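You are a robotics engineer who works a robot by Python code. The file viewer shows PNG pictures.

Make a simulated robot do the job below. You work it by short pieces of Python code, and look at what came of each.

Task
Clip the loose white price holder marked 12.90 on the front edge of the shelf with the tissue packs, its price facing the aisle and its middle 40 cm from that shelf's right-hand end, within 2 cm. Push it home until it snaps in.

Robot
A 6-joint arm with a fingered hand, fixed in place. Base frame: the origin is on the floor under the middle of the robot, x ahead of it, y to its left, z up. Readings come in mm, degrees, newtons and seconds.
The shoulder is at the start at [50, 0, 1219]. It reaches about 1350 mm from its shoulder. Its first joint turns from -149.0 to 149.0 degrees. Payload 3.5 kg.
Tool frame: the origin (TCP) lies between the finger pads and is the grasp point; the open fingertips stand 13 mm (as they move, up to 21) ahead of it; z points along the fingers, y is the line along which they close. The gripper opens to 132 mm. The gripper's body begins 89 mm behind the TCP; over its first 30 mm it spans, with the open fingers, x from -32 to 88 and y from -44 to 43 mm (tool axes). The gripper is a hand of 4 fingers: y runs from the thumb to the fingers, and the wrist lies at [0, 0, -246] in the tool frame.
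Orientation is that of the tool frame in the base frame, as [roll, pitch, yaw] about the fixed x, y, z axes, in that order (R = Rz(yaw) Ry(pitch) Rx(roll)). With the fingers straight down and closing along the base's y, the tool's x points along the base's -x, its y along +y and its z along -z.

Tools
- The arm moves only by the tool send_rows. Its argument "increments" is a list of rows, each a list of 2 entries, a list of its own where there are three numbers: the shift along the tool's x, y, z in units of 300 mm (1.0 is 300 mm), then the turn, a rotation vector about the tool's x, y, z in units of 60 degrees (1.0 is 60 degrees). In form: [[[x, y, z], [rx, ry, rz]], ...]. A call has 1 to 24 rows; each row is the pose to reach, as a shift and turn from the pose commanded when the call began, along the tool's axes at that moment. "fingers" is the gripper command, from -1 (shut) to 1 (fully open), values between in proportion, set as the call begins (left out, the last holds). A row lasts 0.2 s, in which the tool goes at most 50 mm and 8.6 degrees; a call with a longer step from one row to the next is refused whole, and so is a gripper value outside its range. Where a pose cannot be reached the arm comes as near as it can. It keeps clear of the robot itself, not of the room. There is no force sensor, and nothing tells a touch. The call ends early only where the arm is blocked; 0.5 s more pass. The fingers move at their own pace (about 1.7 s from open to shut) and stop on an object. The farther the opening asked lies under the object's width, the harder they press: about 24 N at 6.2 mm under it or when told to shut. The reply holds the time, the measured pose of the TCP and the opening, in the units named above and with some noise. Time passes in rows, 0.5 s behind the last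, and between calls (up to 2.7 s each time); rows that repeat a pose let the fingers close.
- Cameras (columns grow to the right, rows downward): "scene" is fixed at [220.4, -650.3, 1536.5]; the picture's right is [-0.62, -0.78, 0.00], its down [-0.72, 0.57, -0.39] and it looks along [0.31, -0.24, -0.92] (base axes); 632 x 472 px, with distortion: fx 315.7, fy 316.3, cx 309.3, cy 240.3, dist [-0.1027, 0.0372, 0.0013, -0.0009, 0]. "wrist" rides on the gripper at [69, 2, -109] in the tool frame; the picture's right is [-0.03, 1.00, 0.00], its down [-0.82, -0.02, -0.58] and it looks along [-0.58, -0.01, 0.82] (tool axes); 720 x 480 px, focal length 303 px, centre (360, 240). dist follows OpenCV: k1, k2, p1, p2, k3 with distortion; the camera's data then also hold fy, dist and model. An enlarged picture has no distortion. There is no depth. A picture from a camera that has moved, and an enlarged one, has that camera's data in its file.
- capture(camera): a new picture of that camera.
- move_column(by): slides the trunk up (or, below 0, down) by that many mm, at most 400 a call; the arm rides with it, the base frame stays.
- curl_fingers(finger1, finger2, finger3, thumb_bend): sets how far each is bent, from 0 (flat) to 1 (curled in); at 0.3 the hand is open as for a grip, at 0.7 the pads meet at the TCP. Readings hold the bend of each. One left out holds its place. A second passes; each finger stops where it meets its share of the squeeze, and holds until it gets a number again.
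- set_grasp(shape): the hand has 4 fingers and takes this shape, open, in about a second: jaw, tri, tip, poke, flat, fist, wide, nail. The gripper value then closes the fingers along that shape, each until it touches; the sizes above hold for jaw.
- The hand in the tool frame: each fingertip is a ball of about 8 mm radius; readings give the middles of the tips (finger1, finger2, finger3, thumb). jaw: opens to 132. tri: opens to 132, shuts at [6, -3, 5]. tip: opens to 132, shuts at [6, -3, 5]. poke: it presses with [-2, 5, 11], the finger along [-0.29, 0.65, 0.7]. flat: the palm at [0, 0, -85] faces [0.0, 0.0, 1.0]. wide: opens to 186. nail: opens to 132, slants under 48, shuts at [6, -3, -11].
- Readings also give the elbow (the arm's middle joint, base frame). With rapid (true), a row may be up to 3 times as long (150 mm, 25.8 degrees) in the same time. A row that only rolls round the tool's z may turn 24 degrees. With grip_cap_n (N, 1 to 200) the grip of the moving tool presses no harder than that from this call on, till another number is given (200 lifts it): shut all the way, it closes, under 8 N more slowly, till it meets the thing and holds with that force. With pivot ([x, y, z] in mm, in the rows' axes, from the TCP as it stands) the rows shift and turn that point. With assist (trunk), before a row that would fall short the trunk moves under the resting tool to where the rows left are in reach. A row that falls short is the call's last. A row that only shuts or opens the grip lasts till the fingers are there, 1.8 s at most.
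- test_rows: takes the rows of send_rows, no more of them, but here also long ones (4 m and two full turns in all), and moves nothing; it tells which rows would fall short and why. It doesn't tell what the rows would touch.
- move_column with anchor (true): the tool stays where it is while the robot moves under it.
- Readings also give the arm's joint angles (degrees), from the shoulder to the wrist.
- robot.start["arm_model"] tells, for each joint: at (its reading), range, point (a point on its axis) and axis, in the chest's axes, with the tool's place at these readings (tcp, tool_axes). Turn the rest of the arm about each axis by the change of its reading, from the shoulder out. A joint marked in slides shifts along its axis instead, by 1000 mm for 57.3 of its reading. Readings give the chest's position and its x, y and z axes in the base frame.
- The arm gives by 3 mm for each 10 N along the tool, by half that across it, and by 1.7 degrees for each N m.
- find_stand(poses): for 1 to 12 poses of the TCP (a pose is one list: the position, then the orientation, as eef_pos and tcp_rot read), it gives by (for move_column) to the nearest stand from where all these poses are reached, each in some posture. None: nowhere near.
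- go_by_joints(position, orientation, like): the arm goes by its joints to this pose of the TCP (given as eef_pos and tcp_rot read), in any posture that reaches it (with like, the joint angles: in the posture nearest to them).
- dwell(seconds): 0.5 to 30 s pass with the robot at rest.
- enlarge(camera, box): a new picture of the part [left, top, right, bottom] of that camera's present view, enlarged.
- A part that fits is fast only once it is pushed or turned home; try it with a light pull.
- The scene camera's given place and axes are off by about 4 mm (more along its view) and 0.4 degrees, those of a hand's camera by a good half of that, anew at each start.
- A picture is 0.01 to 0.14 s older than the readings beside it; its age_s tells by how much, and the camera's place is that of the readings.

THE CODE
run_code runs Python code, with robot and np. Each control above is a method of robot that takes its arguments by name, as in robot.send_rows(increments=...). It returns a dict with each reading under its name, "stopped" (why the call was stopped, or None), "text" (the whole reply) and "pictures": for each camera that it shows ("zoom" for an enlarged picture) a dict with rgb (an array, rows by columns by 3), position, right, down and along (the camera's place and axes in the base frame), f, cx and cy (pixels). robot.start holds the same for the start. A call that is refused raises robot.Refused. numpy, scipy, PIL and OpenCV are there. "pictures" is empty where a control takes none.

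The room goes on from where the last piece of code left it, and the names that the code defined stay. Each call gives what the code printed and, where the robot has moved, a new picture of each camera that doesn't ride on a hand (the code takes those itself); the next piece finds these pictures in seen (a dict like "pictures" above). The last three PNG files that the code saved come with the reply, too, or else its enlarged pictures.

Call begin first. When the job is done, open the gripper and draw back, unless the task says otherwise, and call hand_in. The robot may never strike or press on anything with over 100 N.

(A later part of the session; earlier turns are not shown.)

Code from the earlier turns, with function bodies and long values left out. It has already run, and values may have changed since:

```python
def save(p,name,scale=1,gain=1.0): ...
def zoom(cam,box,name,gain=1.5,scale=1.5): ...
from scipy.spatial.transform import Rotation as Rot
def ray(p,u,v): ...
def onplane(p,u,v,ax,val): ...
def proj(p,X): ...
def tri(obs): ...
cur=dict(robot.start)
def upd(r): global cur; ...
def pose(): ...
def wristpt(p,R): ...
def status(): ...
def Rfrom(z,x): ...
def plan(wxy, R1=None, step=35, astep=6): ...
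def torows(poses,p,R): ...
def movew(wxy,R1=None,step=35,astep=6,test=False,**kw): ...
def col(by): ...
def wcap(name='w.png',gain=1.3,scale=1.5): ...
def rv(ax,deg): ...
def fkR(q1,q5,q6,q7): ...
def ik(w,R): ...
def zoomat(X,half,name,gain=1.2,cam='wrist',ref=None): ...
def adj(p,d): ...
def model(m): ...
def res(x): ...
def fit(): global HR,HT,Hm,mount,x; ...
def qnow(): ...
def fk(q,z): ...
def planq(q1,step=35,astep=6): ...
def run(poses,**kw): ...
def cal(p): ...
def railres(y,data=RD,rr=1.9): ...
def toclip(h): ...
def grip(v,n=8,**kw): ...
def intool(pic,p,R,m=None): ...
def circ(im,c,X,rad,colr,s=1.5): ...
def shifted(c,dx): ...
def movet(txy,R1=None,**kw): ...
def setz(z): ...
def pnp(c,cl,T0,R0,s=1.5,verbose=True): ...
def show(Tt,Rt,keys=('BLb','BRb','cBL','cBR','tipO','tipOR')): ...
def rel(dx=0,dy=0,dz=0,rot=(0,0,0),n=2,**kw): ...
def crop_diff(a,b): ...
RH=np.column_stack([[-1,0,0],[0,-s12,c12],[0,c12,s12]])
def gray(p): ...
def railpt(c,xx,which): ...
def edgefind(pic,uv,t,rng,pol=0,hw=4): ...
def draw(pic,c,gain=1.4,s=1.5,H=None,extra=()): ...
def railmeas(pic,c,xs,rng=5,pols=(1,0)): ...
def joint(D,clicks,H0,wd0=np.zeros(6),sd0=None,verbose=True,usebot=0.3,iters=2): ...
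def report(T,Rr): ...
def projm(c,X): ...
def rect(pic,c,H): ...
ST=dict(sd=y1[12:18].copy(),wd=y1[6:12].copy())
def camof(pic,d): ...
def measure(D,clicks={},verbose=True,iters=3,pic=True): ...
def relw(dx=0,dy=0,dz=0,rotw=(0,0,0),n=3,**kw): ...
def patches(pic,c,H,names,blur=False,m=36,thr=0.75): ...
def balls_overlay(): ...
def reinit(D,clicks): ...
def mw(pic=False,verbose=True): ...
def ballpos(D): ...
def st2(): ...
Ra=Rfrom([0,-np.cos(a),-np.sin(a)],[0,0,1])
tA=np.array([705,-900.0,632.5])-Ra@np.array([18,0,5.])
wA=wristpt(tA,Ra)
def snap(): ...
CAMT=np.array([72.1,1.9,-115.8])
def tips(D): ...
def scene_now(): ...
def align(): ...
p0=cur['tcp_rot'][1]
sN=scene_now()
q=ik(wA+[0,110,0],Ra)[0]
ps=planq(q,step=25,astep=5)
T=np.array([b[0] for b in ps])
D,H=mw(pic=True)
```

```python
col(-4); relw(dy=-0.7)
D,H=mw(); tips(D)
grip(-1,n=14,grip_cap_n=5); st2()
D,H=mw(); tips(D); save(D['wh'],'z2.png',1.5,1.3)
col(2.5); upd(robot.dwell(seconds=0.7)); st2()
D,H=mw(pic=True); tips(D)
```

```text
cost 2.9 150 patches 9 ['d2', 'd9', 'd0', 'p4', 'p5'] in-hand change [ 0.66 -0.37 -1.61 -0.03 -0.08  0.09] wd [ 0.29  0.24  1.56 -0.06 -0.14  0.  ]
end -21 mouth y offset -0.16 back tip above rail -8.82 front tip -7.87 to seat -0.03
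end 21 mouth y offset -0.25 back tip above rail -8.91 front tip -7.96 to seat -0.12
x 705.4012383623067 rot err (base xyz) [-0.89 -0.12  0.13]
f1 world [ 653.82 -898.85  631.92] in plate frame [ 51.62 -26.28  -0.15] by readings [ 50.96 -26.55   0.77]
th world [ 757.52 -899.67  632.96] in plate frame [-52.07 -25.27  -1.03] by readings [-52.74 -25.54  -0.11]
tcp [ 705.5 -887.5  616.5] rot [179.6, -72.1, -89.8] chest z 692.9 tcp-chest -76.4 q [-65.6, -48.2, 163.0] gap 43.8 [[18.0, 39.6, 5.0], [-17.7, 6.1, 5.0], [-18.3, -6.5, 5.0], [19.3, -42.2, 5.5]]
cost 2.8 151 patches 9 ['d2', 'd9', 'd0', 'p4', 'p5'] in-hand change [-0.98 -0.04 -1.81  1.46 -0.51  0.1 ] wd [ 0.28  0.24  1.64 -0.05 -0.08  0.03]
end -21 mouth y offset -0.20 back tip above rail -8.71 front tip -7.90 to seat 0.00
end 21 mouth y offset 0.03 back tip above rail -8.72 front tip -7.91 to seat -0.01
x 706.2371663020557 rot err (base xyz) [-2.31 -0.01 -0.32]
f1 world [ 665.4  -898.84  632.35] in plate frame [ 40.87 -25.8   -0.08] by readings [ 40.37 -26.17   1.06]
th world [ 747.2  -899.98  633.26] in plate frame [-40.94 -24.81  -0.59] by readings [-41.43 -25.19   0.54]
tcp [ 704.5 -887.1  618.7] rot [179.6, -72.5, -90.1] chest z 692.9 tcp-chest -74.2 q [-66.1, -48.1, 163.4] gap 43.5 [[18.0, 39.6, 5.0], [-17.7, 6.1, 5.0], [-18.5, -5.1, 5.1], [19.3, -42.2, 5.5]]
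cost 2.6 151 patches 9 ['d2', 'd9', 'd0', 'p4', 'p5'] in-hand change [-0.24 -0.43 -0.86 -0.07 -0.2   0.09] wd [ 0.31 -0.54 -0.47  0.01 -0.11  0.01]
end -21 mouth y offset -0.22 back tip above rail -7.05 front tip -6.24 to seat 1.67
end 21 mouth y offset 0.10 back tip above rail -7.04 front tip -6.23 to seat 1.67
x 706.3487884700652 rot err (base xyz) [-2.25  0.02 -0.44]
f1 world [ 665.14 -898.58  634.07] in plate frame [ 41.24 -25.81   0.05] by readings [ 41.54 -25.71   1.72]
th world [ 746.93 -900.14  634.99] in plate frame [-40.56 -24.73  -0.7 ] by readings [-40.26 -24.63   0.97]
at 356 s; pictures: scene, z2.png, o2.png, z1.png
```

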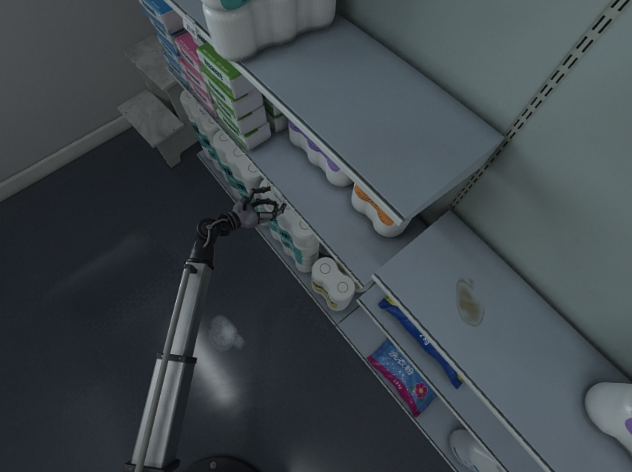

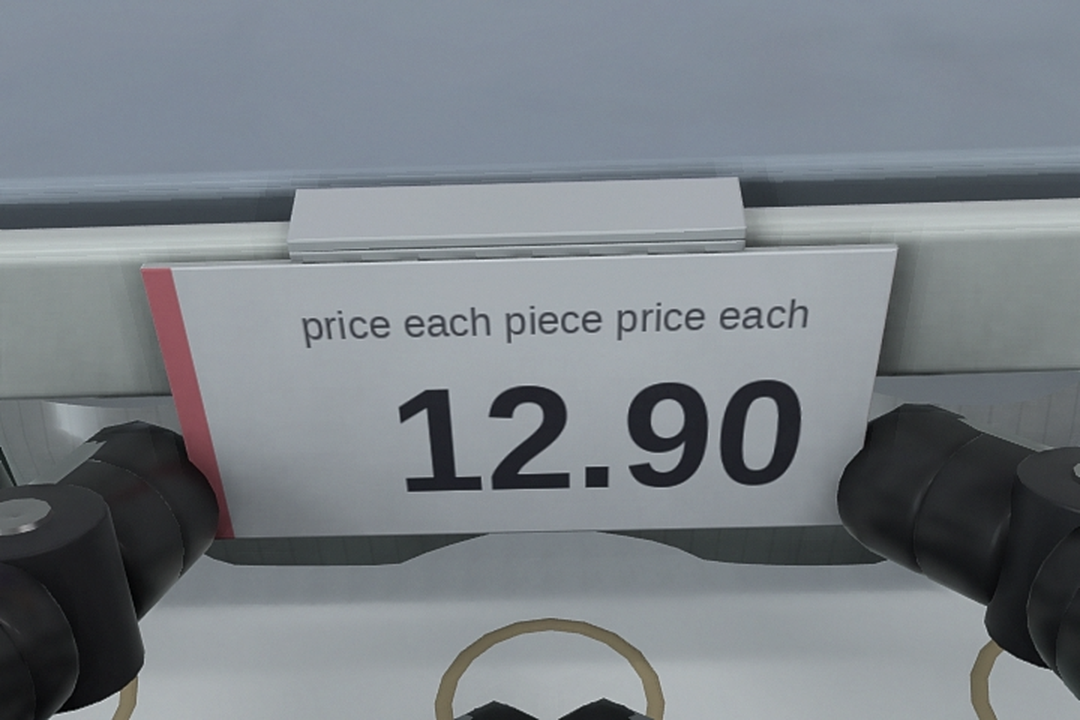

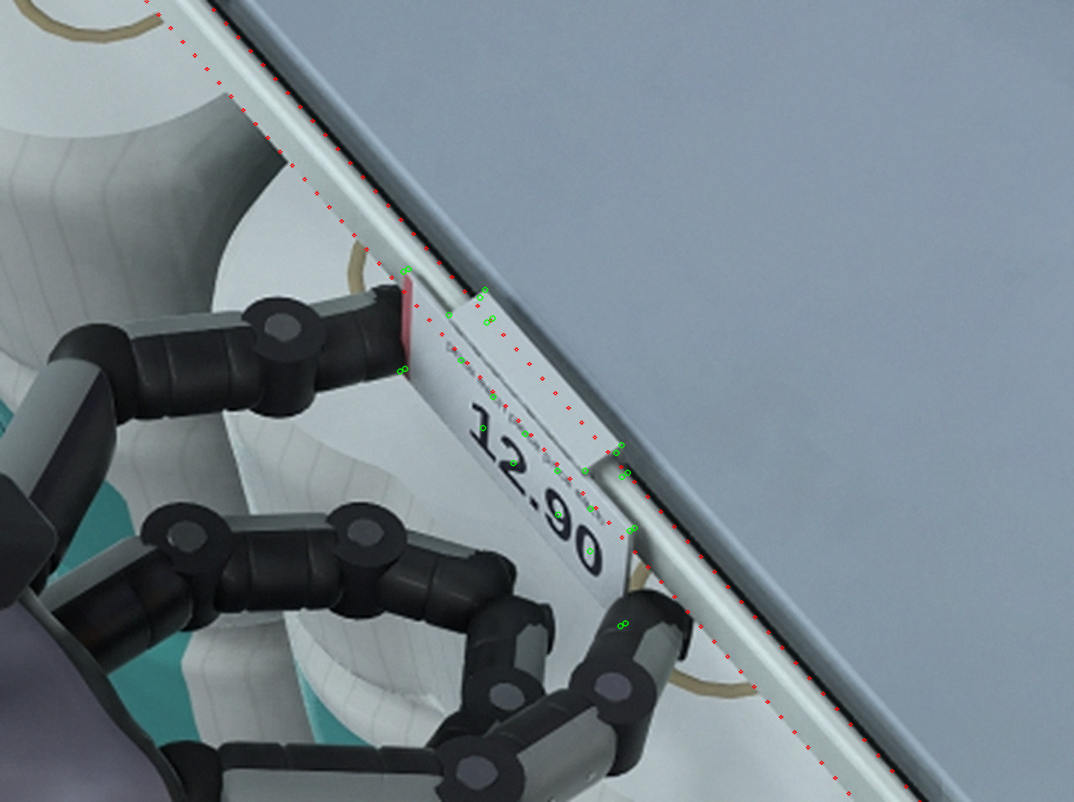

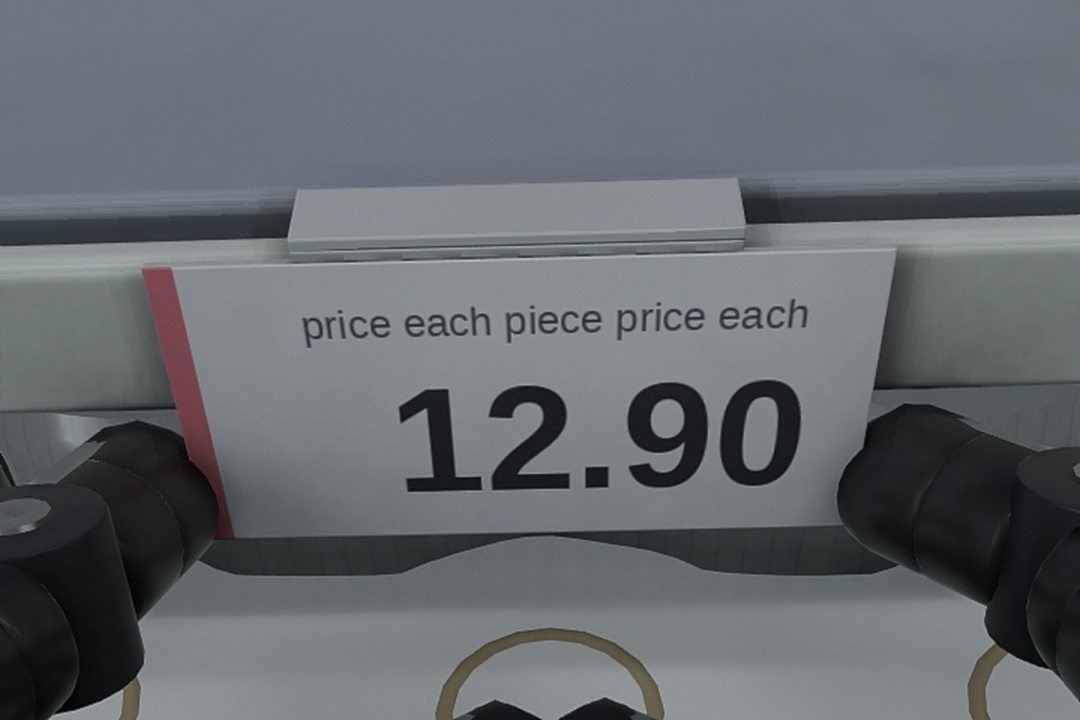

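```python
col(-2); grip(0.33,n=10); D,H=mw()
relw(dy=110,n=8); col(270); status()
a=np.radians(60); Rk=Rfrom([0,-np.cos(a),-np.sin(a)],[-1,0,0])
q=ik([704,-640],Rk)[0]; print(q,qnow(),ik([704,-830],Rk)[0])
ps=planq(q,step=25,astep=7); T=np.array([b[0] for b in ps]); print(len(ps),T.min(0),T.max(0))
run(ps); status()
grip(0.33,n=2,grip_cap_n=200)
r=upd(robot.curl_fingers(finger1=0.82,finger2=0.82,finger3=0.82,thumb_bend=0.82)); upd(robot.dwell(seconds=1.5)); print(cur['bend'],cur['fingertips'])
zK=zoom('wrist',[180,120,600,400],'z1.png',1.9); pK,RK=pose()
zS=zoomat(pose()[0]+[0,20,35],40,'z3.png',1.8,cam='scene')
```

```text
cost 2.8 151 patches 9 ['d2', 'd9', 'd0', 'p4', 'p5'] in-hand change [0.3  0.43 1.27 2.23 0.48 0.13] wd [ 0.32  0.62  0.11 -0.05 -0.17  0.06]
end -21 mouth y offset -0.21 back tip above rail -8.53 front tip -7.93 to seat 0.06
end 21 mouth y offset -0.29 back tip above rail -8.60 front tip -8.00 to seat -0.01
x 706.0602264306028 rot err (base xyz) [-4.43 -0.1   0.1 ]
t 366.0 tcp [ 704.1 -777.5  887. ] rot [179.2, -71.9, -89.7] wrist [ 706.31 -543.3   963.54] gap 88.6 q [39.7, 0.0, 10.5, 10.8, -67.3, -53.0, 165.6]
[  44.31  916.12  -22.45  -69.56 -130.22] [ 39.55 853.17 -67.19 -53.25 165.61] [  51.7  1057.63  -19.69  -66.9  -137.64]
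40 [ 692.43 -784.77  750.15] [ 704.   -763.2   883.04]
t 374.8 tcp [ 703.6 -765.   749.6] rot [-150.0, 0.1, -179.6] wrist [ 702.37 -641.81  962.99] gap 88.6 q [44.5, 0.0, 12.3, 12.6, -22.1, -69.3, -130.8]
[0.67, 0.73, 0.73, 0.77] [[18.0, 16.4, 0.5], [-17.8, 6.8, -4.0], [-18.1, -5.6, -4.0], [18.4, 6.4, -4.5]]
at 378 s; pictures: scene, z1.png, z3.png
```

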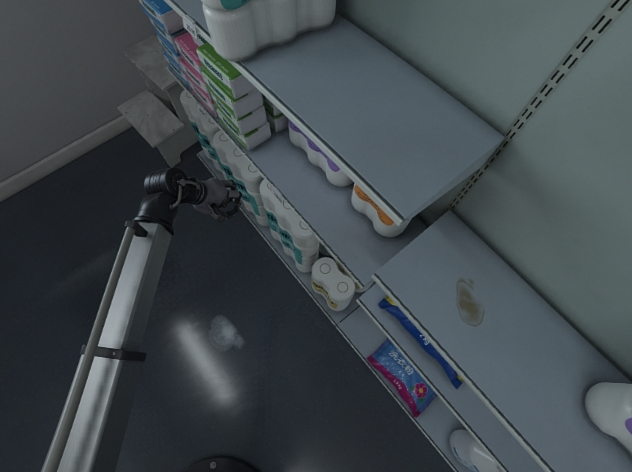

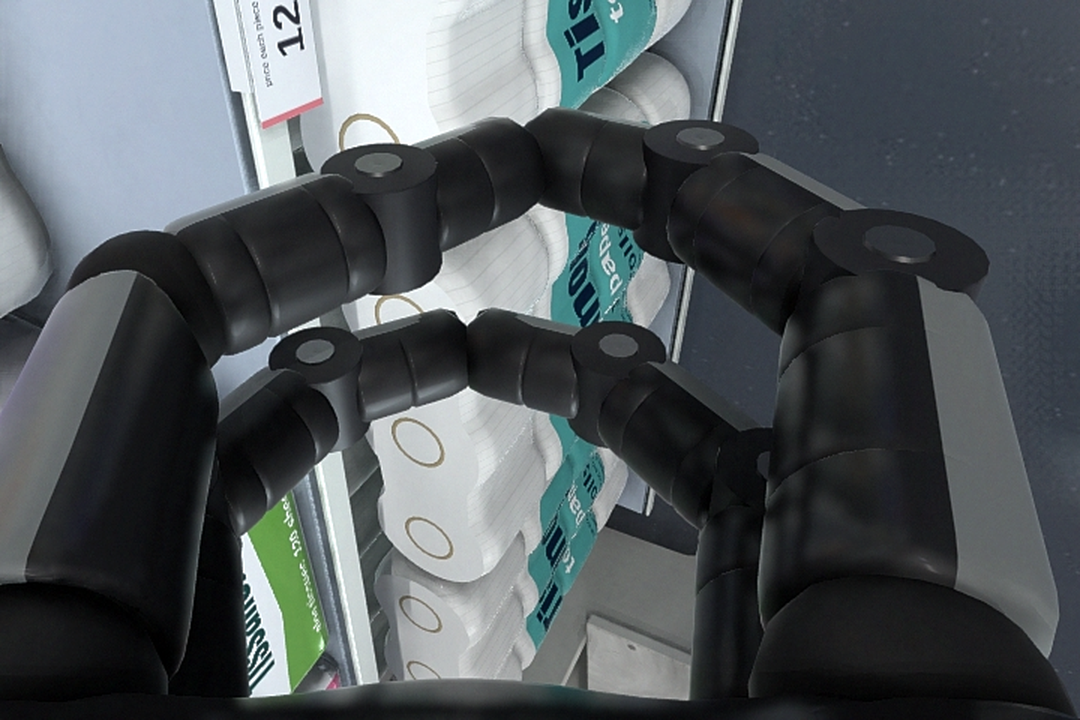

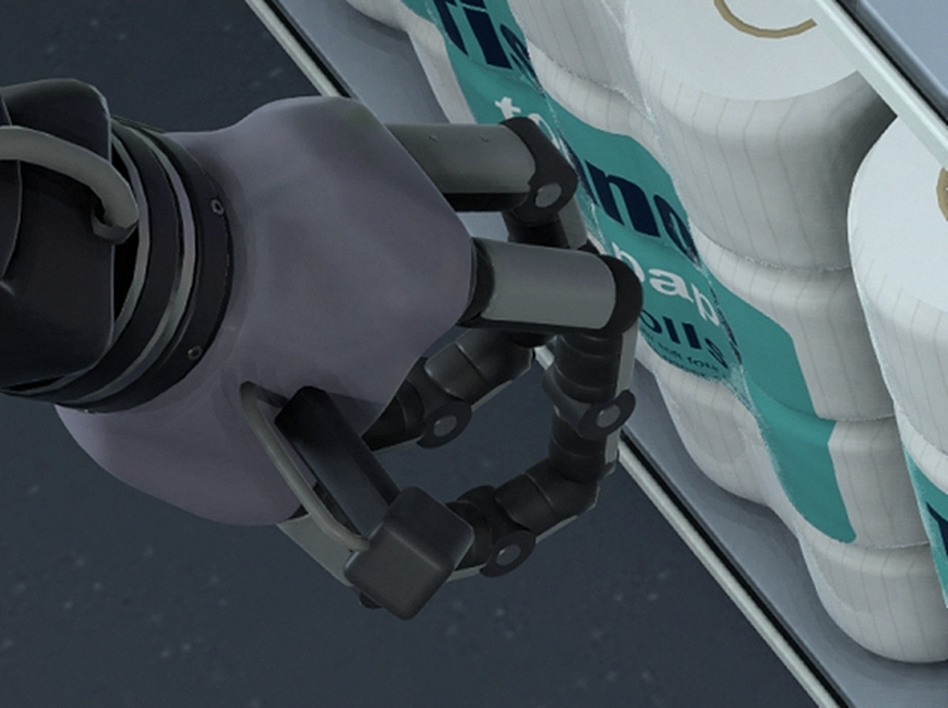

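```python
r=upd(robot.set_grasp(shape='fist')); upd(robot.dwell(seconds=1.5)); print(cur['bend'],cur['fingertips'])
zS=zoomat(pose()[0]+[0,20,35],40,'z1.png',1.8,cam='scene')
r=upd(robot.set_grasp(shape='poke')); upd(robot.dwell(seconds=1.5)); print(cur['bend'],cur['fingertips'])
r=upd(robot.curl_fingers(thumb_bend=0.2)); upd(robot.dwell(seconds=1.5)); print(cur['bend'],cur['fingertips'])
zK=zoom('wrist',[240,130,630,390],'z2.png',1.9); pK,RK=pose()
zS=zoomat(pose()[0]+[0,20,35],40,'z3.png',1.8,cam='scene')
```

```text
[0.74, 1.0, 0.95, 0.67] [[18.2, -4.1, 6.2], [-18.0, -11.7, -91.4], [-17.8, 14.5, -38.4], [18.2, -11.1, 1.8]]
[0.8, 0.81, 0.81, 0.31] [[18.0, 11.2, -33.3], [-17.7, 10.7, -33.6], [-17.7, -11.5, -33.5], [0.0, 0.3, 5.5]]
[0.8, 0.81, 0.81, 0.2] [[18.0, 11.2, -33.3], [-17.7, 10.7, -33.6], [-17.7, -11.5, -33.5], [17.8, -84.2, -0.4]]
at 387 s; pictures: scene, z1.png, z2.png, z3.png
```

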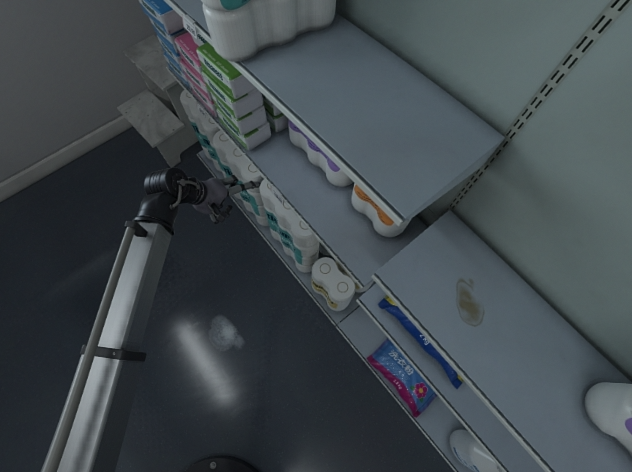

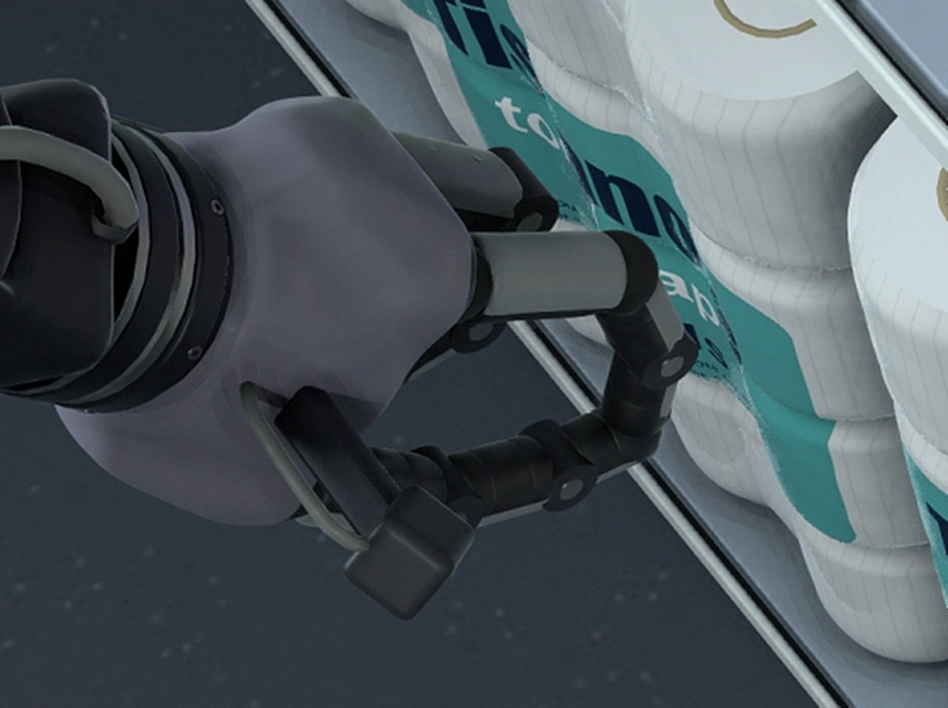

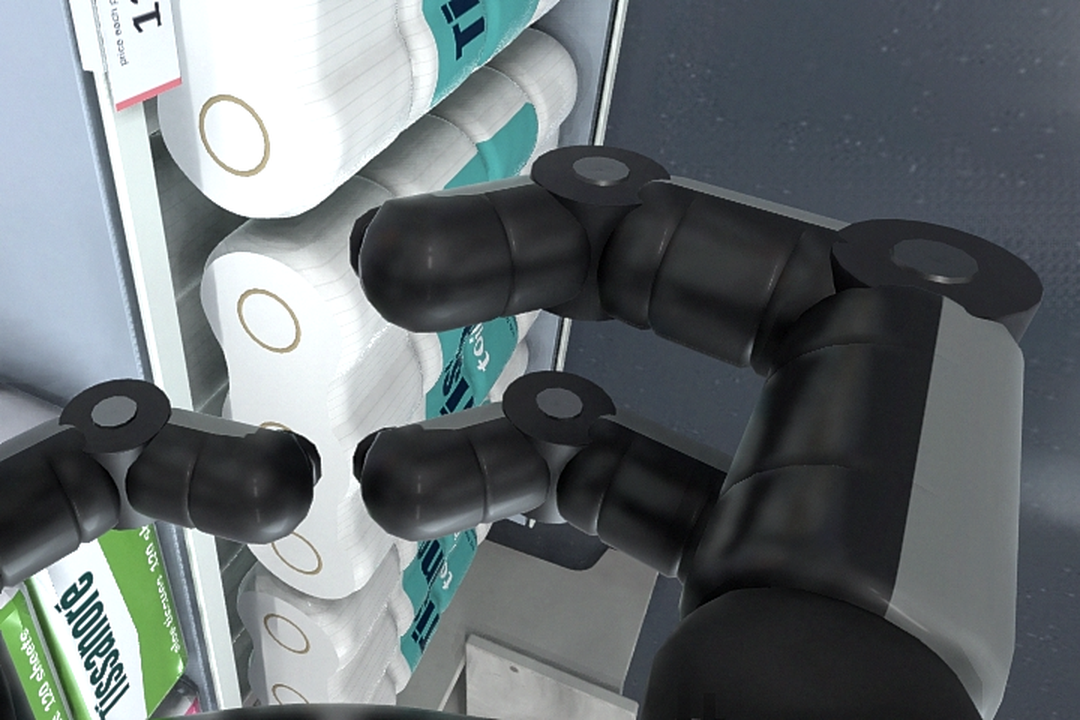

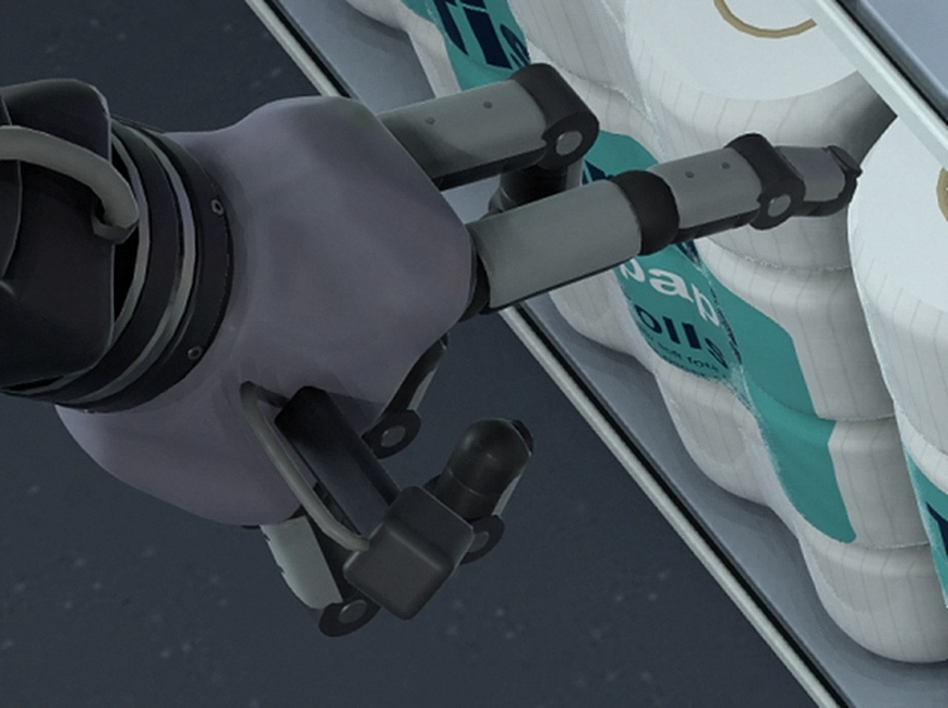

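```python
cK=intool(zK,pK,RK); cK['position']=CAMT.copy()
DIP,e=tri([(shifted(cK,-18),601/1.5,170/1.5),(shifted(cK,18),559/1.5,403/1.5)]); print('DIP disc',DIP,e)
PIP=onplane(cK,934/1.5,260/1.5,0,18+DIP[0]+1.5); print('PIP disc',PIP)
print('disc radius',np.linalg.norm(onplane(cK,531/1.5,172/1.5,0,18+DIP[0])-onplane(cK,670/1.5,180/1.5,0,18+DIP[0]))/2, np.linalg.norm(onplane(cK,833/1.5,255/1.5,0,PIP[0])-onplane(cK,1042/1.5,288/1.5,0,PIP[0]))/2)
print('ball',onplane(cK,435/1.5,262/1.5,0,18),onplane(cK,420/1.5,483/1.5,0,-18))
```

```text
DIP disc [ 10.08  31.44 -27.72] [0.06 0.06]
PIP disc [ 29.58  55.86 -50.43]
disc radius 7.6556632965084 8.139265426465487
ball [ 18.    12.52 -30.98] [-18.    11.83 -32.96]
at 387 s; pictures: none, as the robot has not moved
```

```python
a=np.radians(70); Rk=Rfrom([0,-np.cos(a),-np.sin(a)],[-1,0,0]); KN=np.array([0,31.4,-28.3])
tK=np.array([705.0,-908.3,668.0])-Rk@KN; print(tK,ik(wristpt(tK,Rk),Rk)[0])
movet(tK+[0,170,0],Rk,step=20); status()
setz(tK[2]+25); status()
movet(tK,Rk,step=15); st2()
setz(tK[2]+8); st2()
zq=zoom('wrist',[240,40,630,300],'z1.png',1.4)
sN=scene_now(); save(sN,'z3.png',1.7,1.7)
```

```text
[ 705.   -947.49  652.15] [  52.75 1084.49  -12.43  -74.2  -141.02]
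t 388.3 tcp [ 705.3 -776.7  732.1] rot [-159.8, -0.5, -180.0] wrist [ 707.32 -691.62  963.34] gap 85.9 q [46.4, 0.0, 13.5, 13.7, -14.6, -75.9, -134.7]
t 389.5 tcp [ 706.2 -776.2  675.9] rot [-159.7, -0.5, -179.9] wrist [ 708.07 -690.71  906.99] gap 85.9 q [46.4, 0.0, 13.5, 13.7, -14.7, -75.7, -134.7]
tcp [ 704.3 -947.6  676.5] rot [-160.3, 0.2, 180.0] chest z 908.0 tcp-chest -231.5 q [-12.0, -74.2, -141.2] gap 85.9 [[18.0, 11.2, -33.3], [-17.7, 10.7, -33.6], [-17.7, -11.5, -33.5], [17.8, -84.2, -0.4]]
tcp [ 704.  -948.3  661. ] rot [-160.2, 0.2, -179.9] chest z 891.7 tcp-chest -230.7 q [-12.1, -74.2, -141.2] gap 85.9 [[18.0, 11.2, -33.3], [-17.7, 10.7, -33.6], [-17.7, -11.5, -33.5], [17.8, -84.2, -0.4]]
at 393 s; pictures: scene, z1.png, z3.png
```

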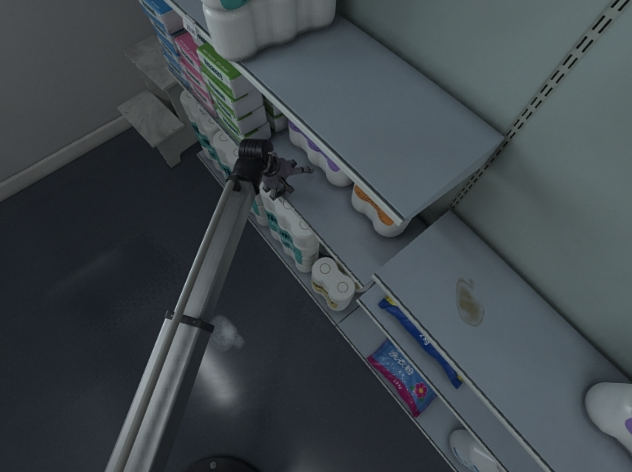

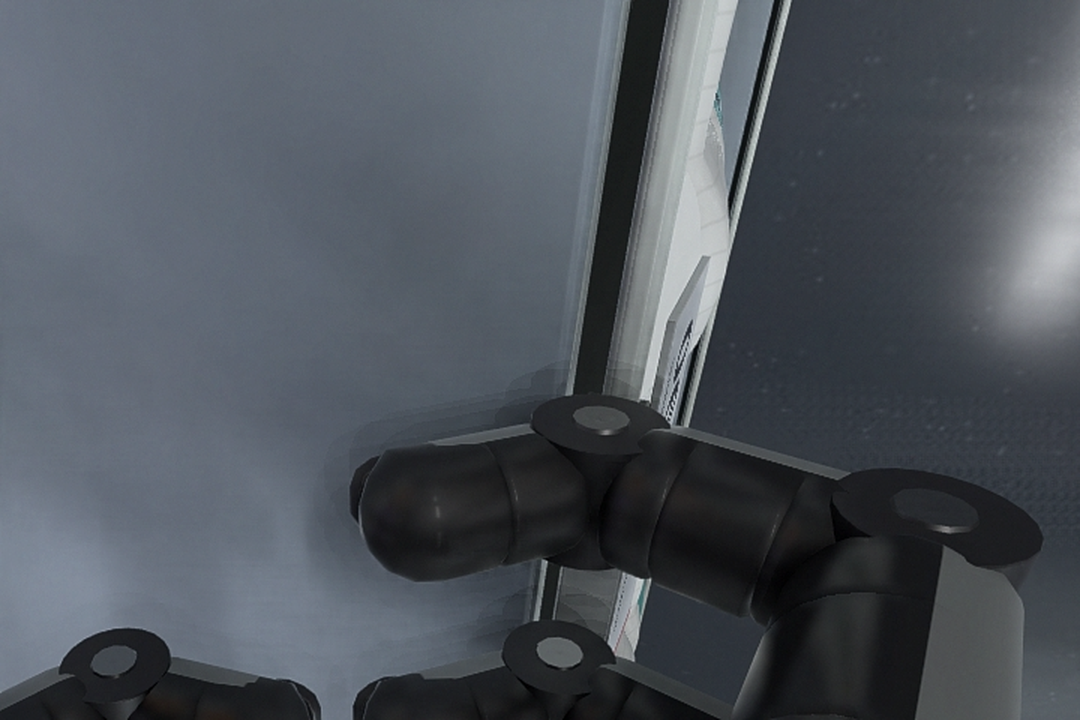

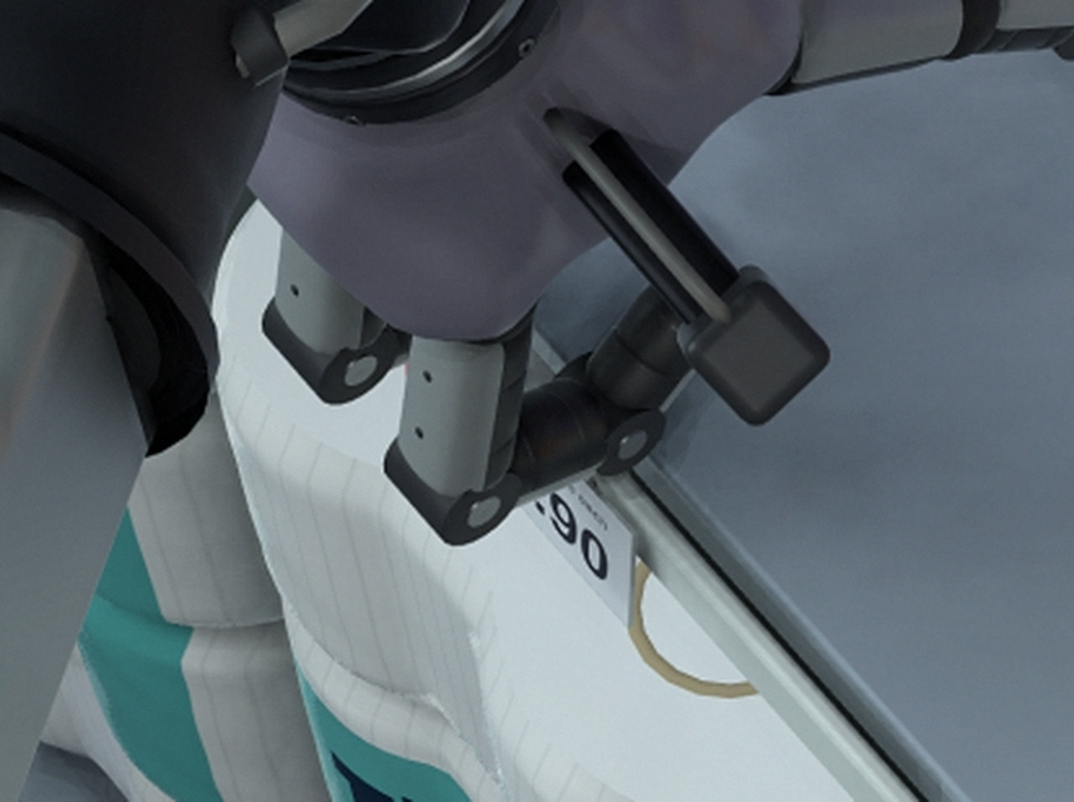

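```python
c=cal(zq); p,R=pose()
print('rail back',[onplane(c,u/1.5,v/1.5,2,657) for u,v in((668,0),(606,370))],'front',[onplane(c,u/1.5,v/1.5,2,657) for u,v in((712,0),(648,360))])
print('plate TR',onplane(c,677/1.5,322/1.5,2,657.8))
for sx in(18,-18): print('knuckle',c['position']+R@(KN+[sx,0,0]-CAMT),'by readings',p+R@(KN+[sx,0,0]))
print('disc',onplane(c,601/1.5,420/1.5,0,(c['position']+R@(KN+[28,0,0]-CAMT))[0]))
```

```text
rail back [array([ 637.  , -910.57,  657.  ]), array([ 678.02, -910.43,  657.  ])] front [array([ 637.06, -906.28,  657.  ]), array([ 676.05, -905.48,  657.  ])]
plate TR [ 670.47 -903.02  657.8 ]
knuckle [ 686.57 -909.52  675.24] by readings [ 685.88 -909.2   676.93]
knuckle [ 722.57 -909.46  675.36] by readings [ 721.88 -909.14  677.05]
disc [ 676.57 -909.6   675.09]
at 393 s; pictures: none, as the robot has not moved
```

```python
relw(dx=0.8,dy=1.1); st2()
col(-7); st2(); p0=cur['tcp_rot'][0]
zq0=zoom('wrist',[240,40,630,300],'z2.png',1.4)
for i in range(7):
    r=col(-2.5); stp=r.get('stopped'); upd(robot.dwell(seconds=0.7)); st2()
    if stp or cur.get('stopped') or abs(cur['tcp_rot'][0]-p0)>2.2: break
zq=zoom('wrist',[240,40,630,300],'z1.png',1.4)
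sN=scene_now(); save(sN,'z3.png',1.7,1.7)
```

```text
tcp [ 704.8 -946.9  658.6] rot [-160.2, 0.2, -179.9] chest z 892.2 tcp-chest -233.6 q [-12.1, -74.2, -141.1] gap 85.9 [[18.0, 11.2, -33.3], [-17.7, 10.7, -33.6], [-17.7, -11.5, -33.5], [17.8, -84.2, -0.4]]
tcp [ 705.3 -946.   653.3] rot [-160.6, 0.2, 180.0] chest z 884.9 tcp-chest -231.6 q [-11.8, -74.5, -141.2] gap 85.3 [[18.5, 10.2, -35.1], [-17.5, 9.5, -34.8], [-17.7, -11.5, -33.5], [17.8, -84.2, -0.4]]
tcp [ 706.4 -944.4  652.1] rot [-161.4, 0.4, -179.9] chest z 882.4 tcp-chest -230.3 q [-11.3, -75.2, -141.4] gap 85.3 [[17.9, 8.6, -37.0], [-18.2, 9.4, -35.9], [-17.7, -11.5, -33.5], [17.8, -84.2, -0.4]]
tcp [ 704.1 -942.5  649.5] rot [-161.9, 0.2, 179.8] chest z 879.6 tcp-chest -230.1 q [-10.9, -75.7, -141.5] gap 85.1 [[17.5, 7.4, -39.8], [-17.1, 8.1, -38.9], [-17.7, -11.5, -33.5], [17.8, -84.2, -0.4]]
tcp [ 706.  -940.8  647.8] rot [-162.3, 0.3, 179.9] chest z 877.2 tcp-chest -229.4 q [-10.6, -76.1, -141.6] gap 85.1 [[17.8, 7.0, -39.9], [-17.9, 6.4, -40.6], [-17.7, -11.5, -33.5], [17.8, -84.2, -0.4]]
STOPPED the arm was blocked; the commanded pose is now the measured one
tcp [ 707.  -939.5  647.9] rot [-165.3, -0.1, -179.9] chest z 879.6 tcp-chest -231.7 q [-9.0, -78.6, -142.5] gap 83.0 [[17.8, 7.0, -39.9], [-17.9, 6.4, -40.6], [-17.7, -11.5, -33.5], [19.0, -82.5, 1.7]]
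at 401 s; pictures: scene, z2.png, z1.png, z3.png
```

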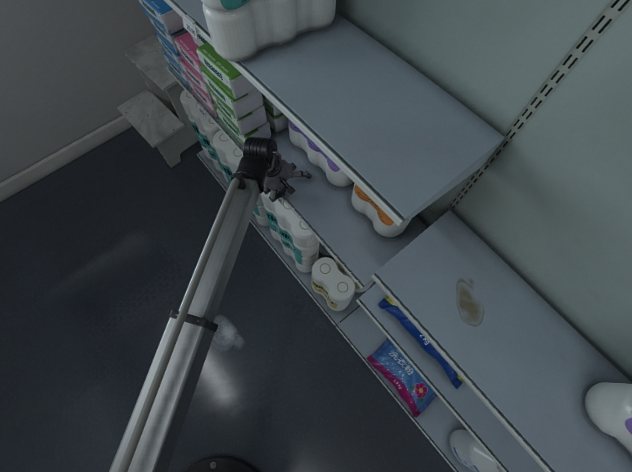

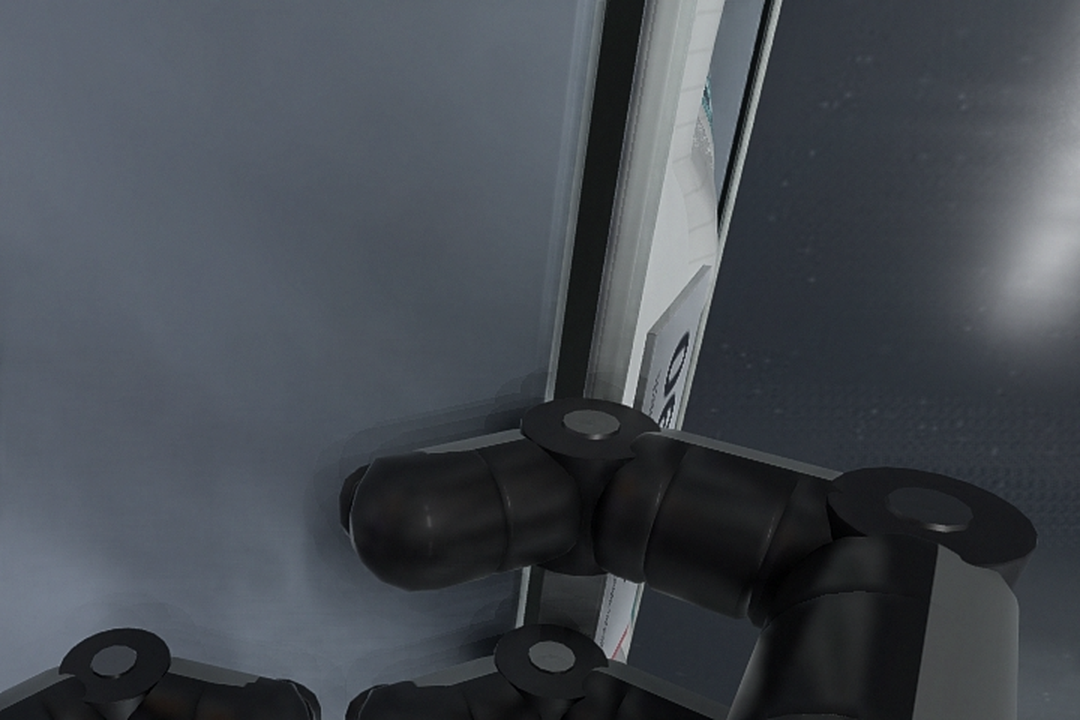

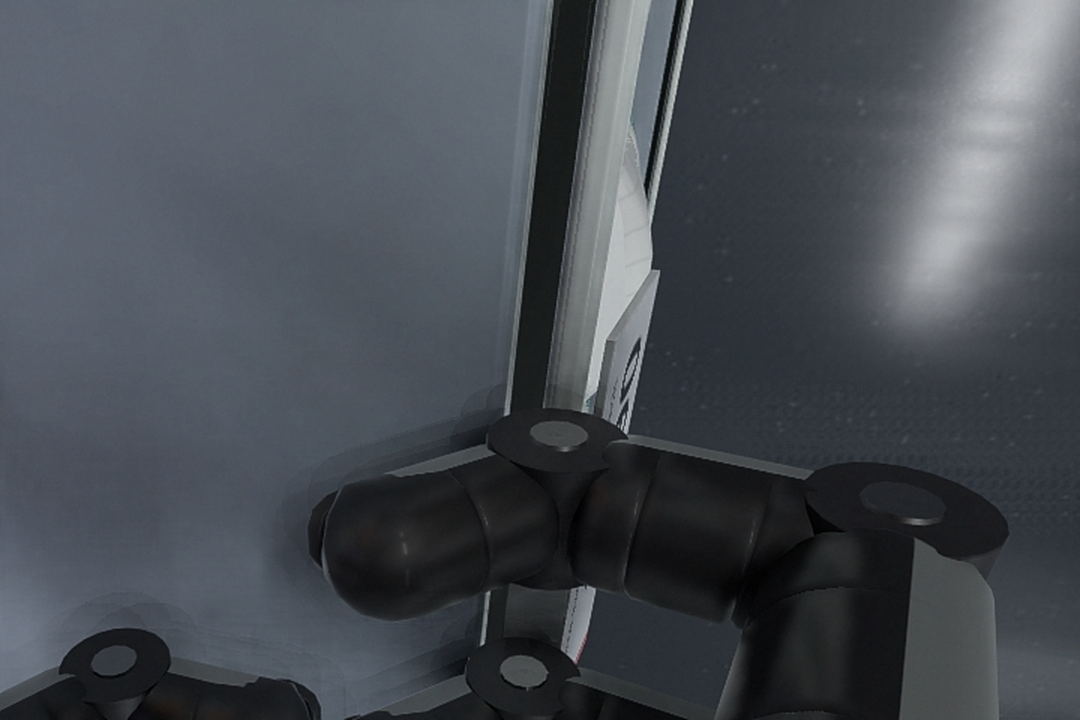

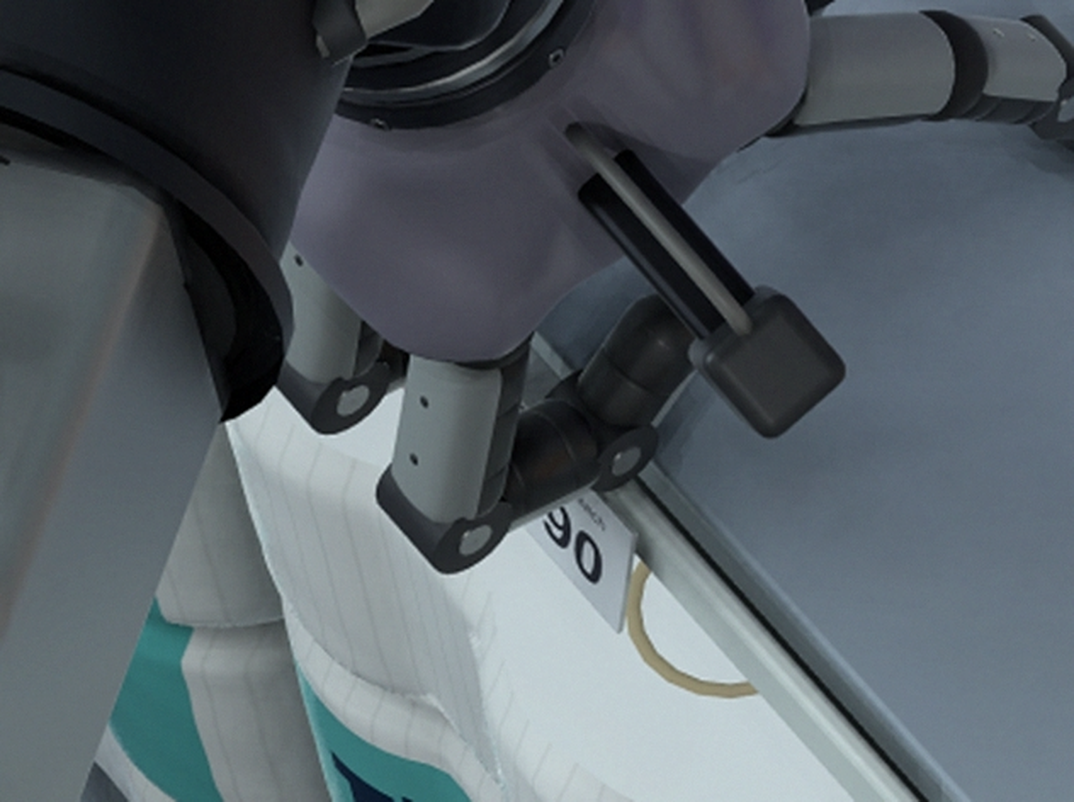

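```python
col(35); st2()
relw(dy=190,n=12); upd(robot.dwell(seconds=1.0)); st2()
sN=scene_now(); save(sN,'z3.png',1.7,1.7)
zq=zoomat([704,-903,650],70,'z1.png',1.3)
```

```text
tcp [ 705.9 -941.2  675.8] rot [-164.5, -0.1, -180.0] chest z 913.3 tcp-chest -237.5 q [-9.5, -77.8, -142.1] gap 87.1 [[18.3, 11.2, -33.3], [-17.8, 11.4, -34.4], [-17.7, -11.5, -33.5], [18.4, -84.9, 0.2]]
tcp [ 706.8 -751.9  677.9] rot [-164.5, 0.0, -180.0] chest z 913.5 tcp-chest -235.6 q [-10.9, -79.0, -135.2] gap 86.7 [[18.3, 11.2, -33.3], [-17.7, 10.6, -34.4], [-17.7, -11.5, -33.5], [18.4, -84.9, 0.2]]
at 406 s; pictures: scene, z3.png, z1.png
```

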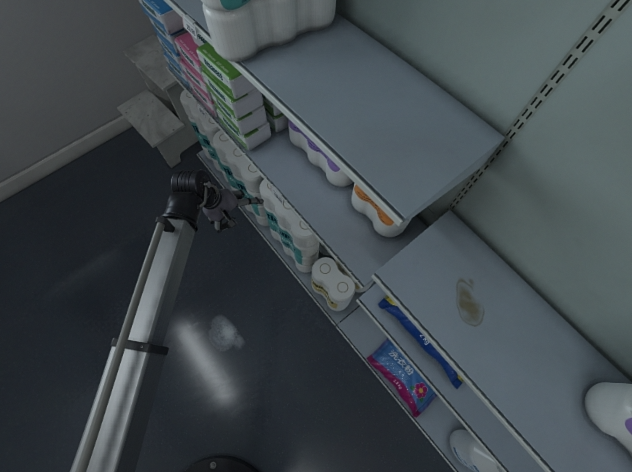

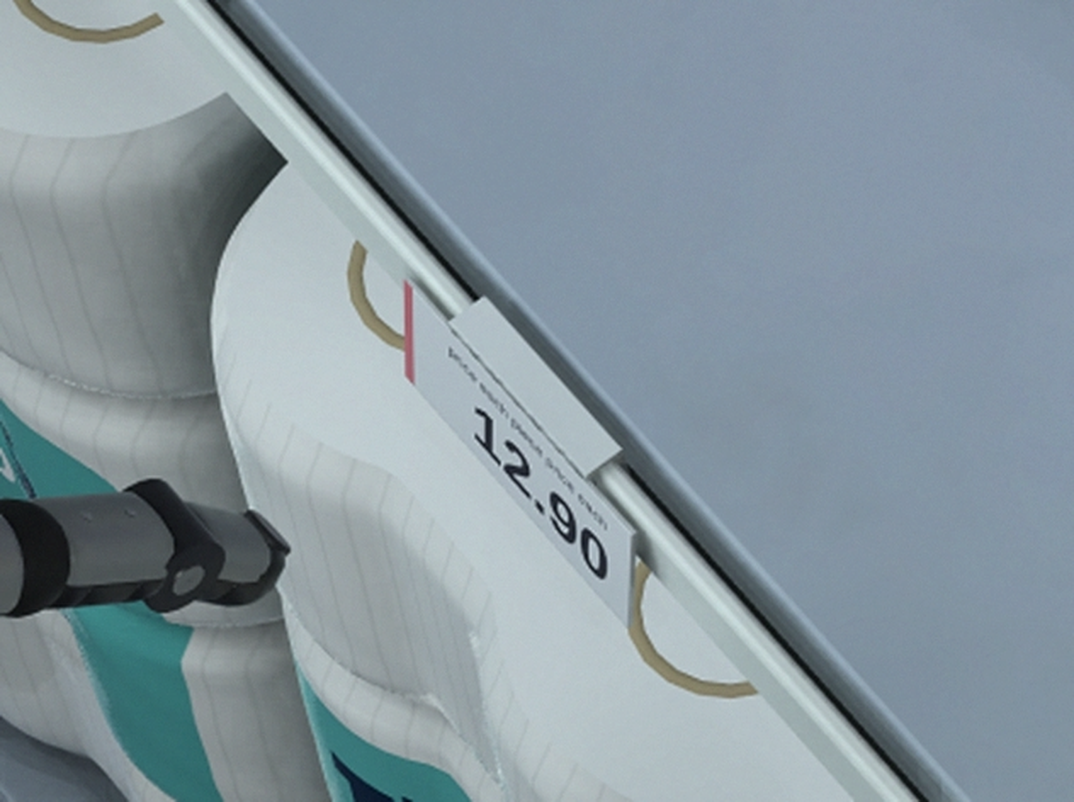

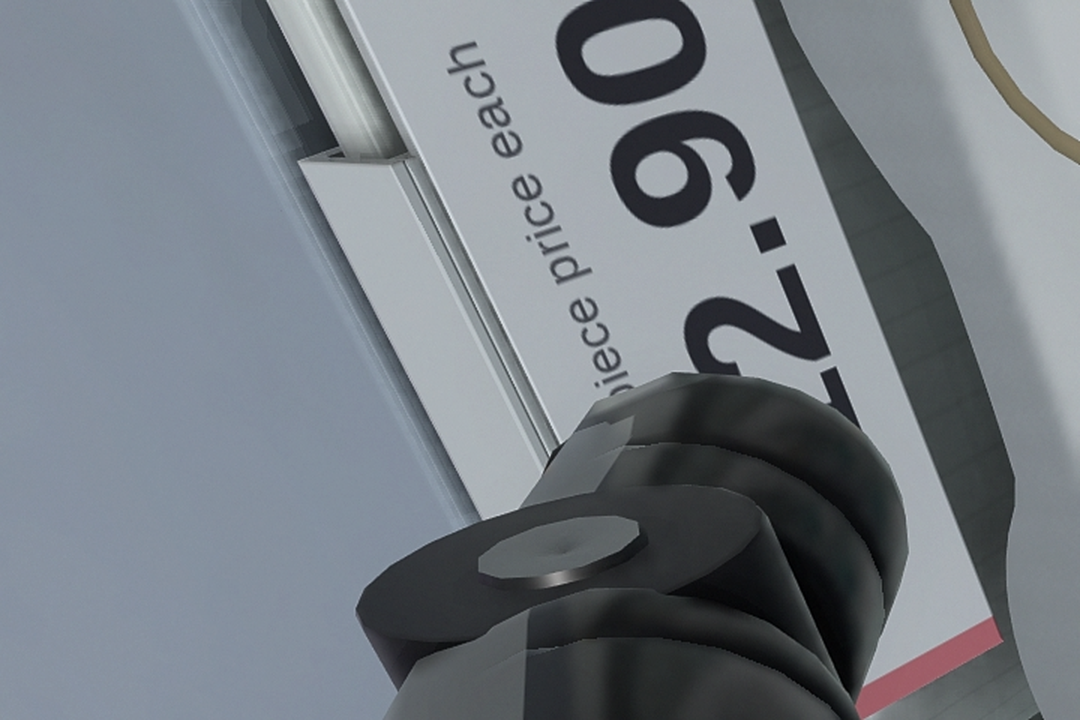

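```python
col(60); relw(dy=30,n=3); r=upd(robot.set_grasp(shape='jaw')); grip(0.33,n=8,grip_cap_n=5)
q=ik(wA+[0,110,0],Ra)[0]; ps=planq(q,step=25,astep=7); T=np.array([b[0] for b in ps]); print(len(ps),T.min(0),T.max(0))
run(ps); status()
setz(tA[2]); movet(tA+[0,15,0],Ra,step=12); movet(tA+[0,1.0,0],Ra,step=5); status()
ST['H']=(np.array([706,-903.8,658.0]),Rot.from_rotvec([np.radians(-4.3),0,0]).as_matrix()@RH)
D,H=mw(pic=True); tips(D)
```

```text
42 [ 687.31 -783.66  739.06] [ 706.24 -725.79  898.7 ]
t 421.8 tcp [ 704.8 -778.3  897.9] rot [179.9, -72.1, -90.0] wrist [ 705.23 -543.83  973.63] gap 87.3 q [39.7, 0.0, 10.6, 10.7, -67.3, -52.6, 165.7]
t 428.8 tcp [ 706.1 -889.1  617.7] rot [179.7, -72.5, -90.0] wrist [ 707.39 -654.11  691.79] gap 87.3 q [44.9, 0.0, 12.7, 12.9, -66.0, -47.8, 163.3]
cost 2.7 151 patches 9 ['d2', 'd9', 'd0', 'p4', 'p5'] in-hand change [-0.11 -0.22 -1.18  0.24  0.06  0.06] wd [ 0.31  0.77  1.06 -0.05 -0.15  0.07]
end -21 mouth y offset -0.20 back tip above rail -8.51 front tip -7.92 to seat 0.08
end 21 mouth y offset -0.28 back tip above rail -8.59 front tip -8.00 to seat -0.00
x 706.0632891157102 rot err (base xyz) [-4.49 -0.11  0.1 ]
f1 world [ 654.44 -900.17  634.39] in plate frame [ 51.67 -23.4    0.1 ] by readings [ 50.82 -24.06   1.23]
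th world [ 757.83 -901.21  633.22] in plate frame [-51.72 -24.59  -1.31] by readings [-52.57 -25.25  -0.17]
at 429 s; pictures: scene, o2.png, z1.png
```

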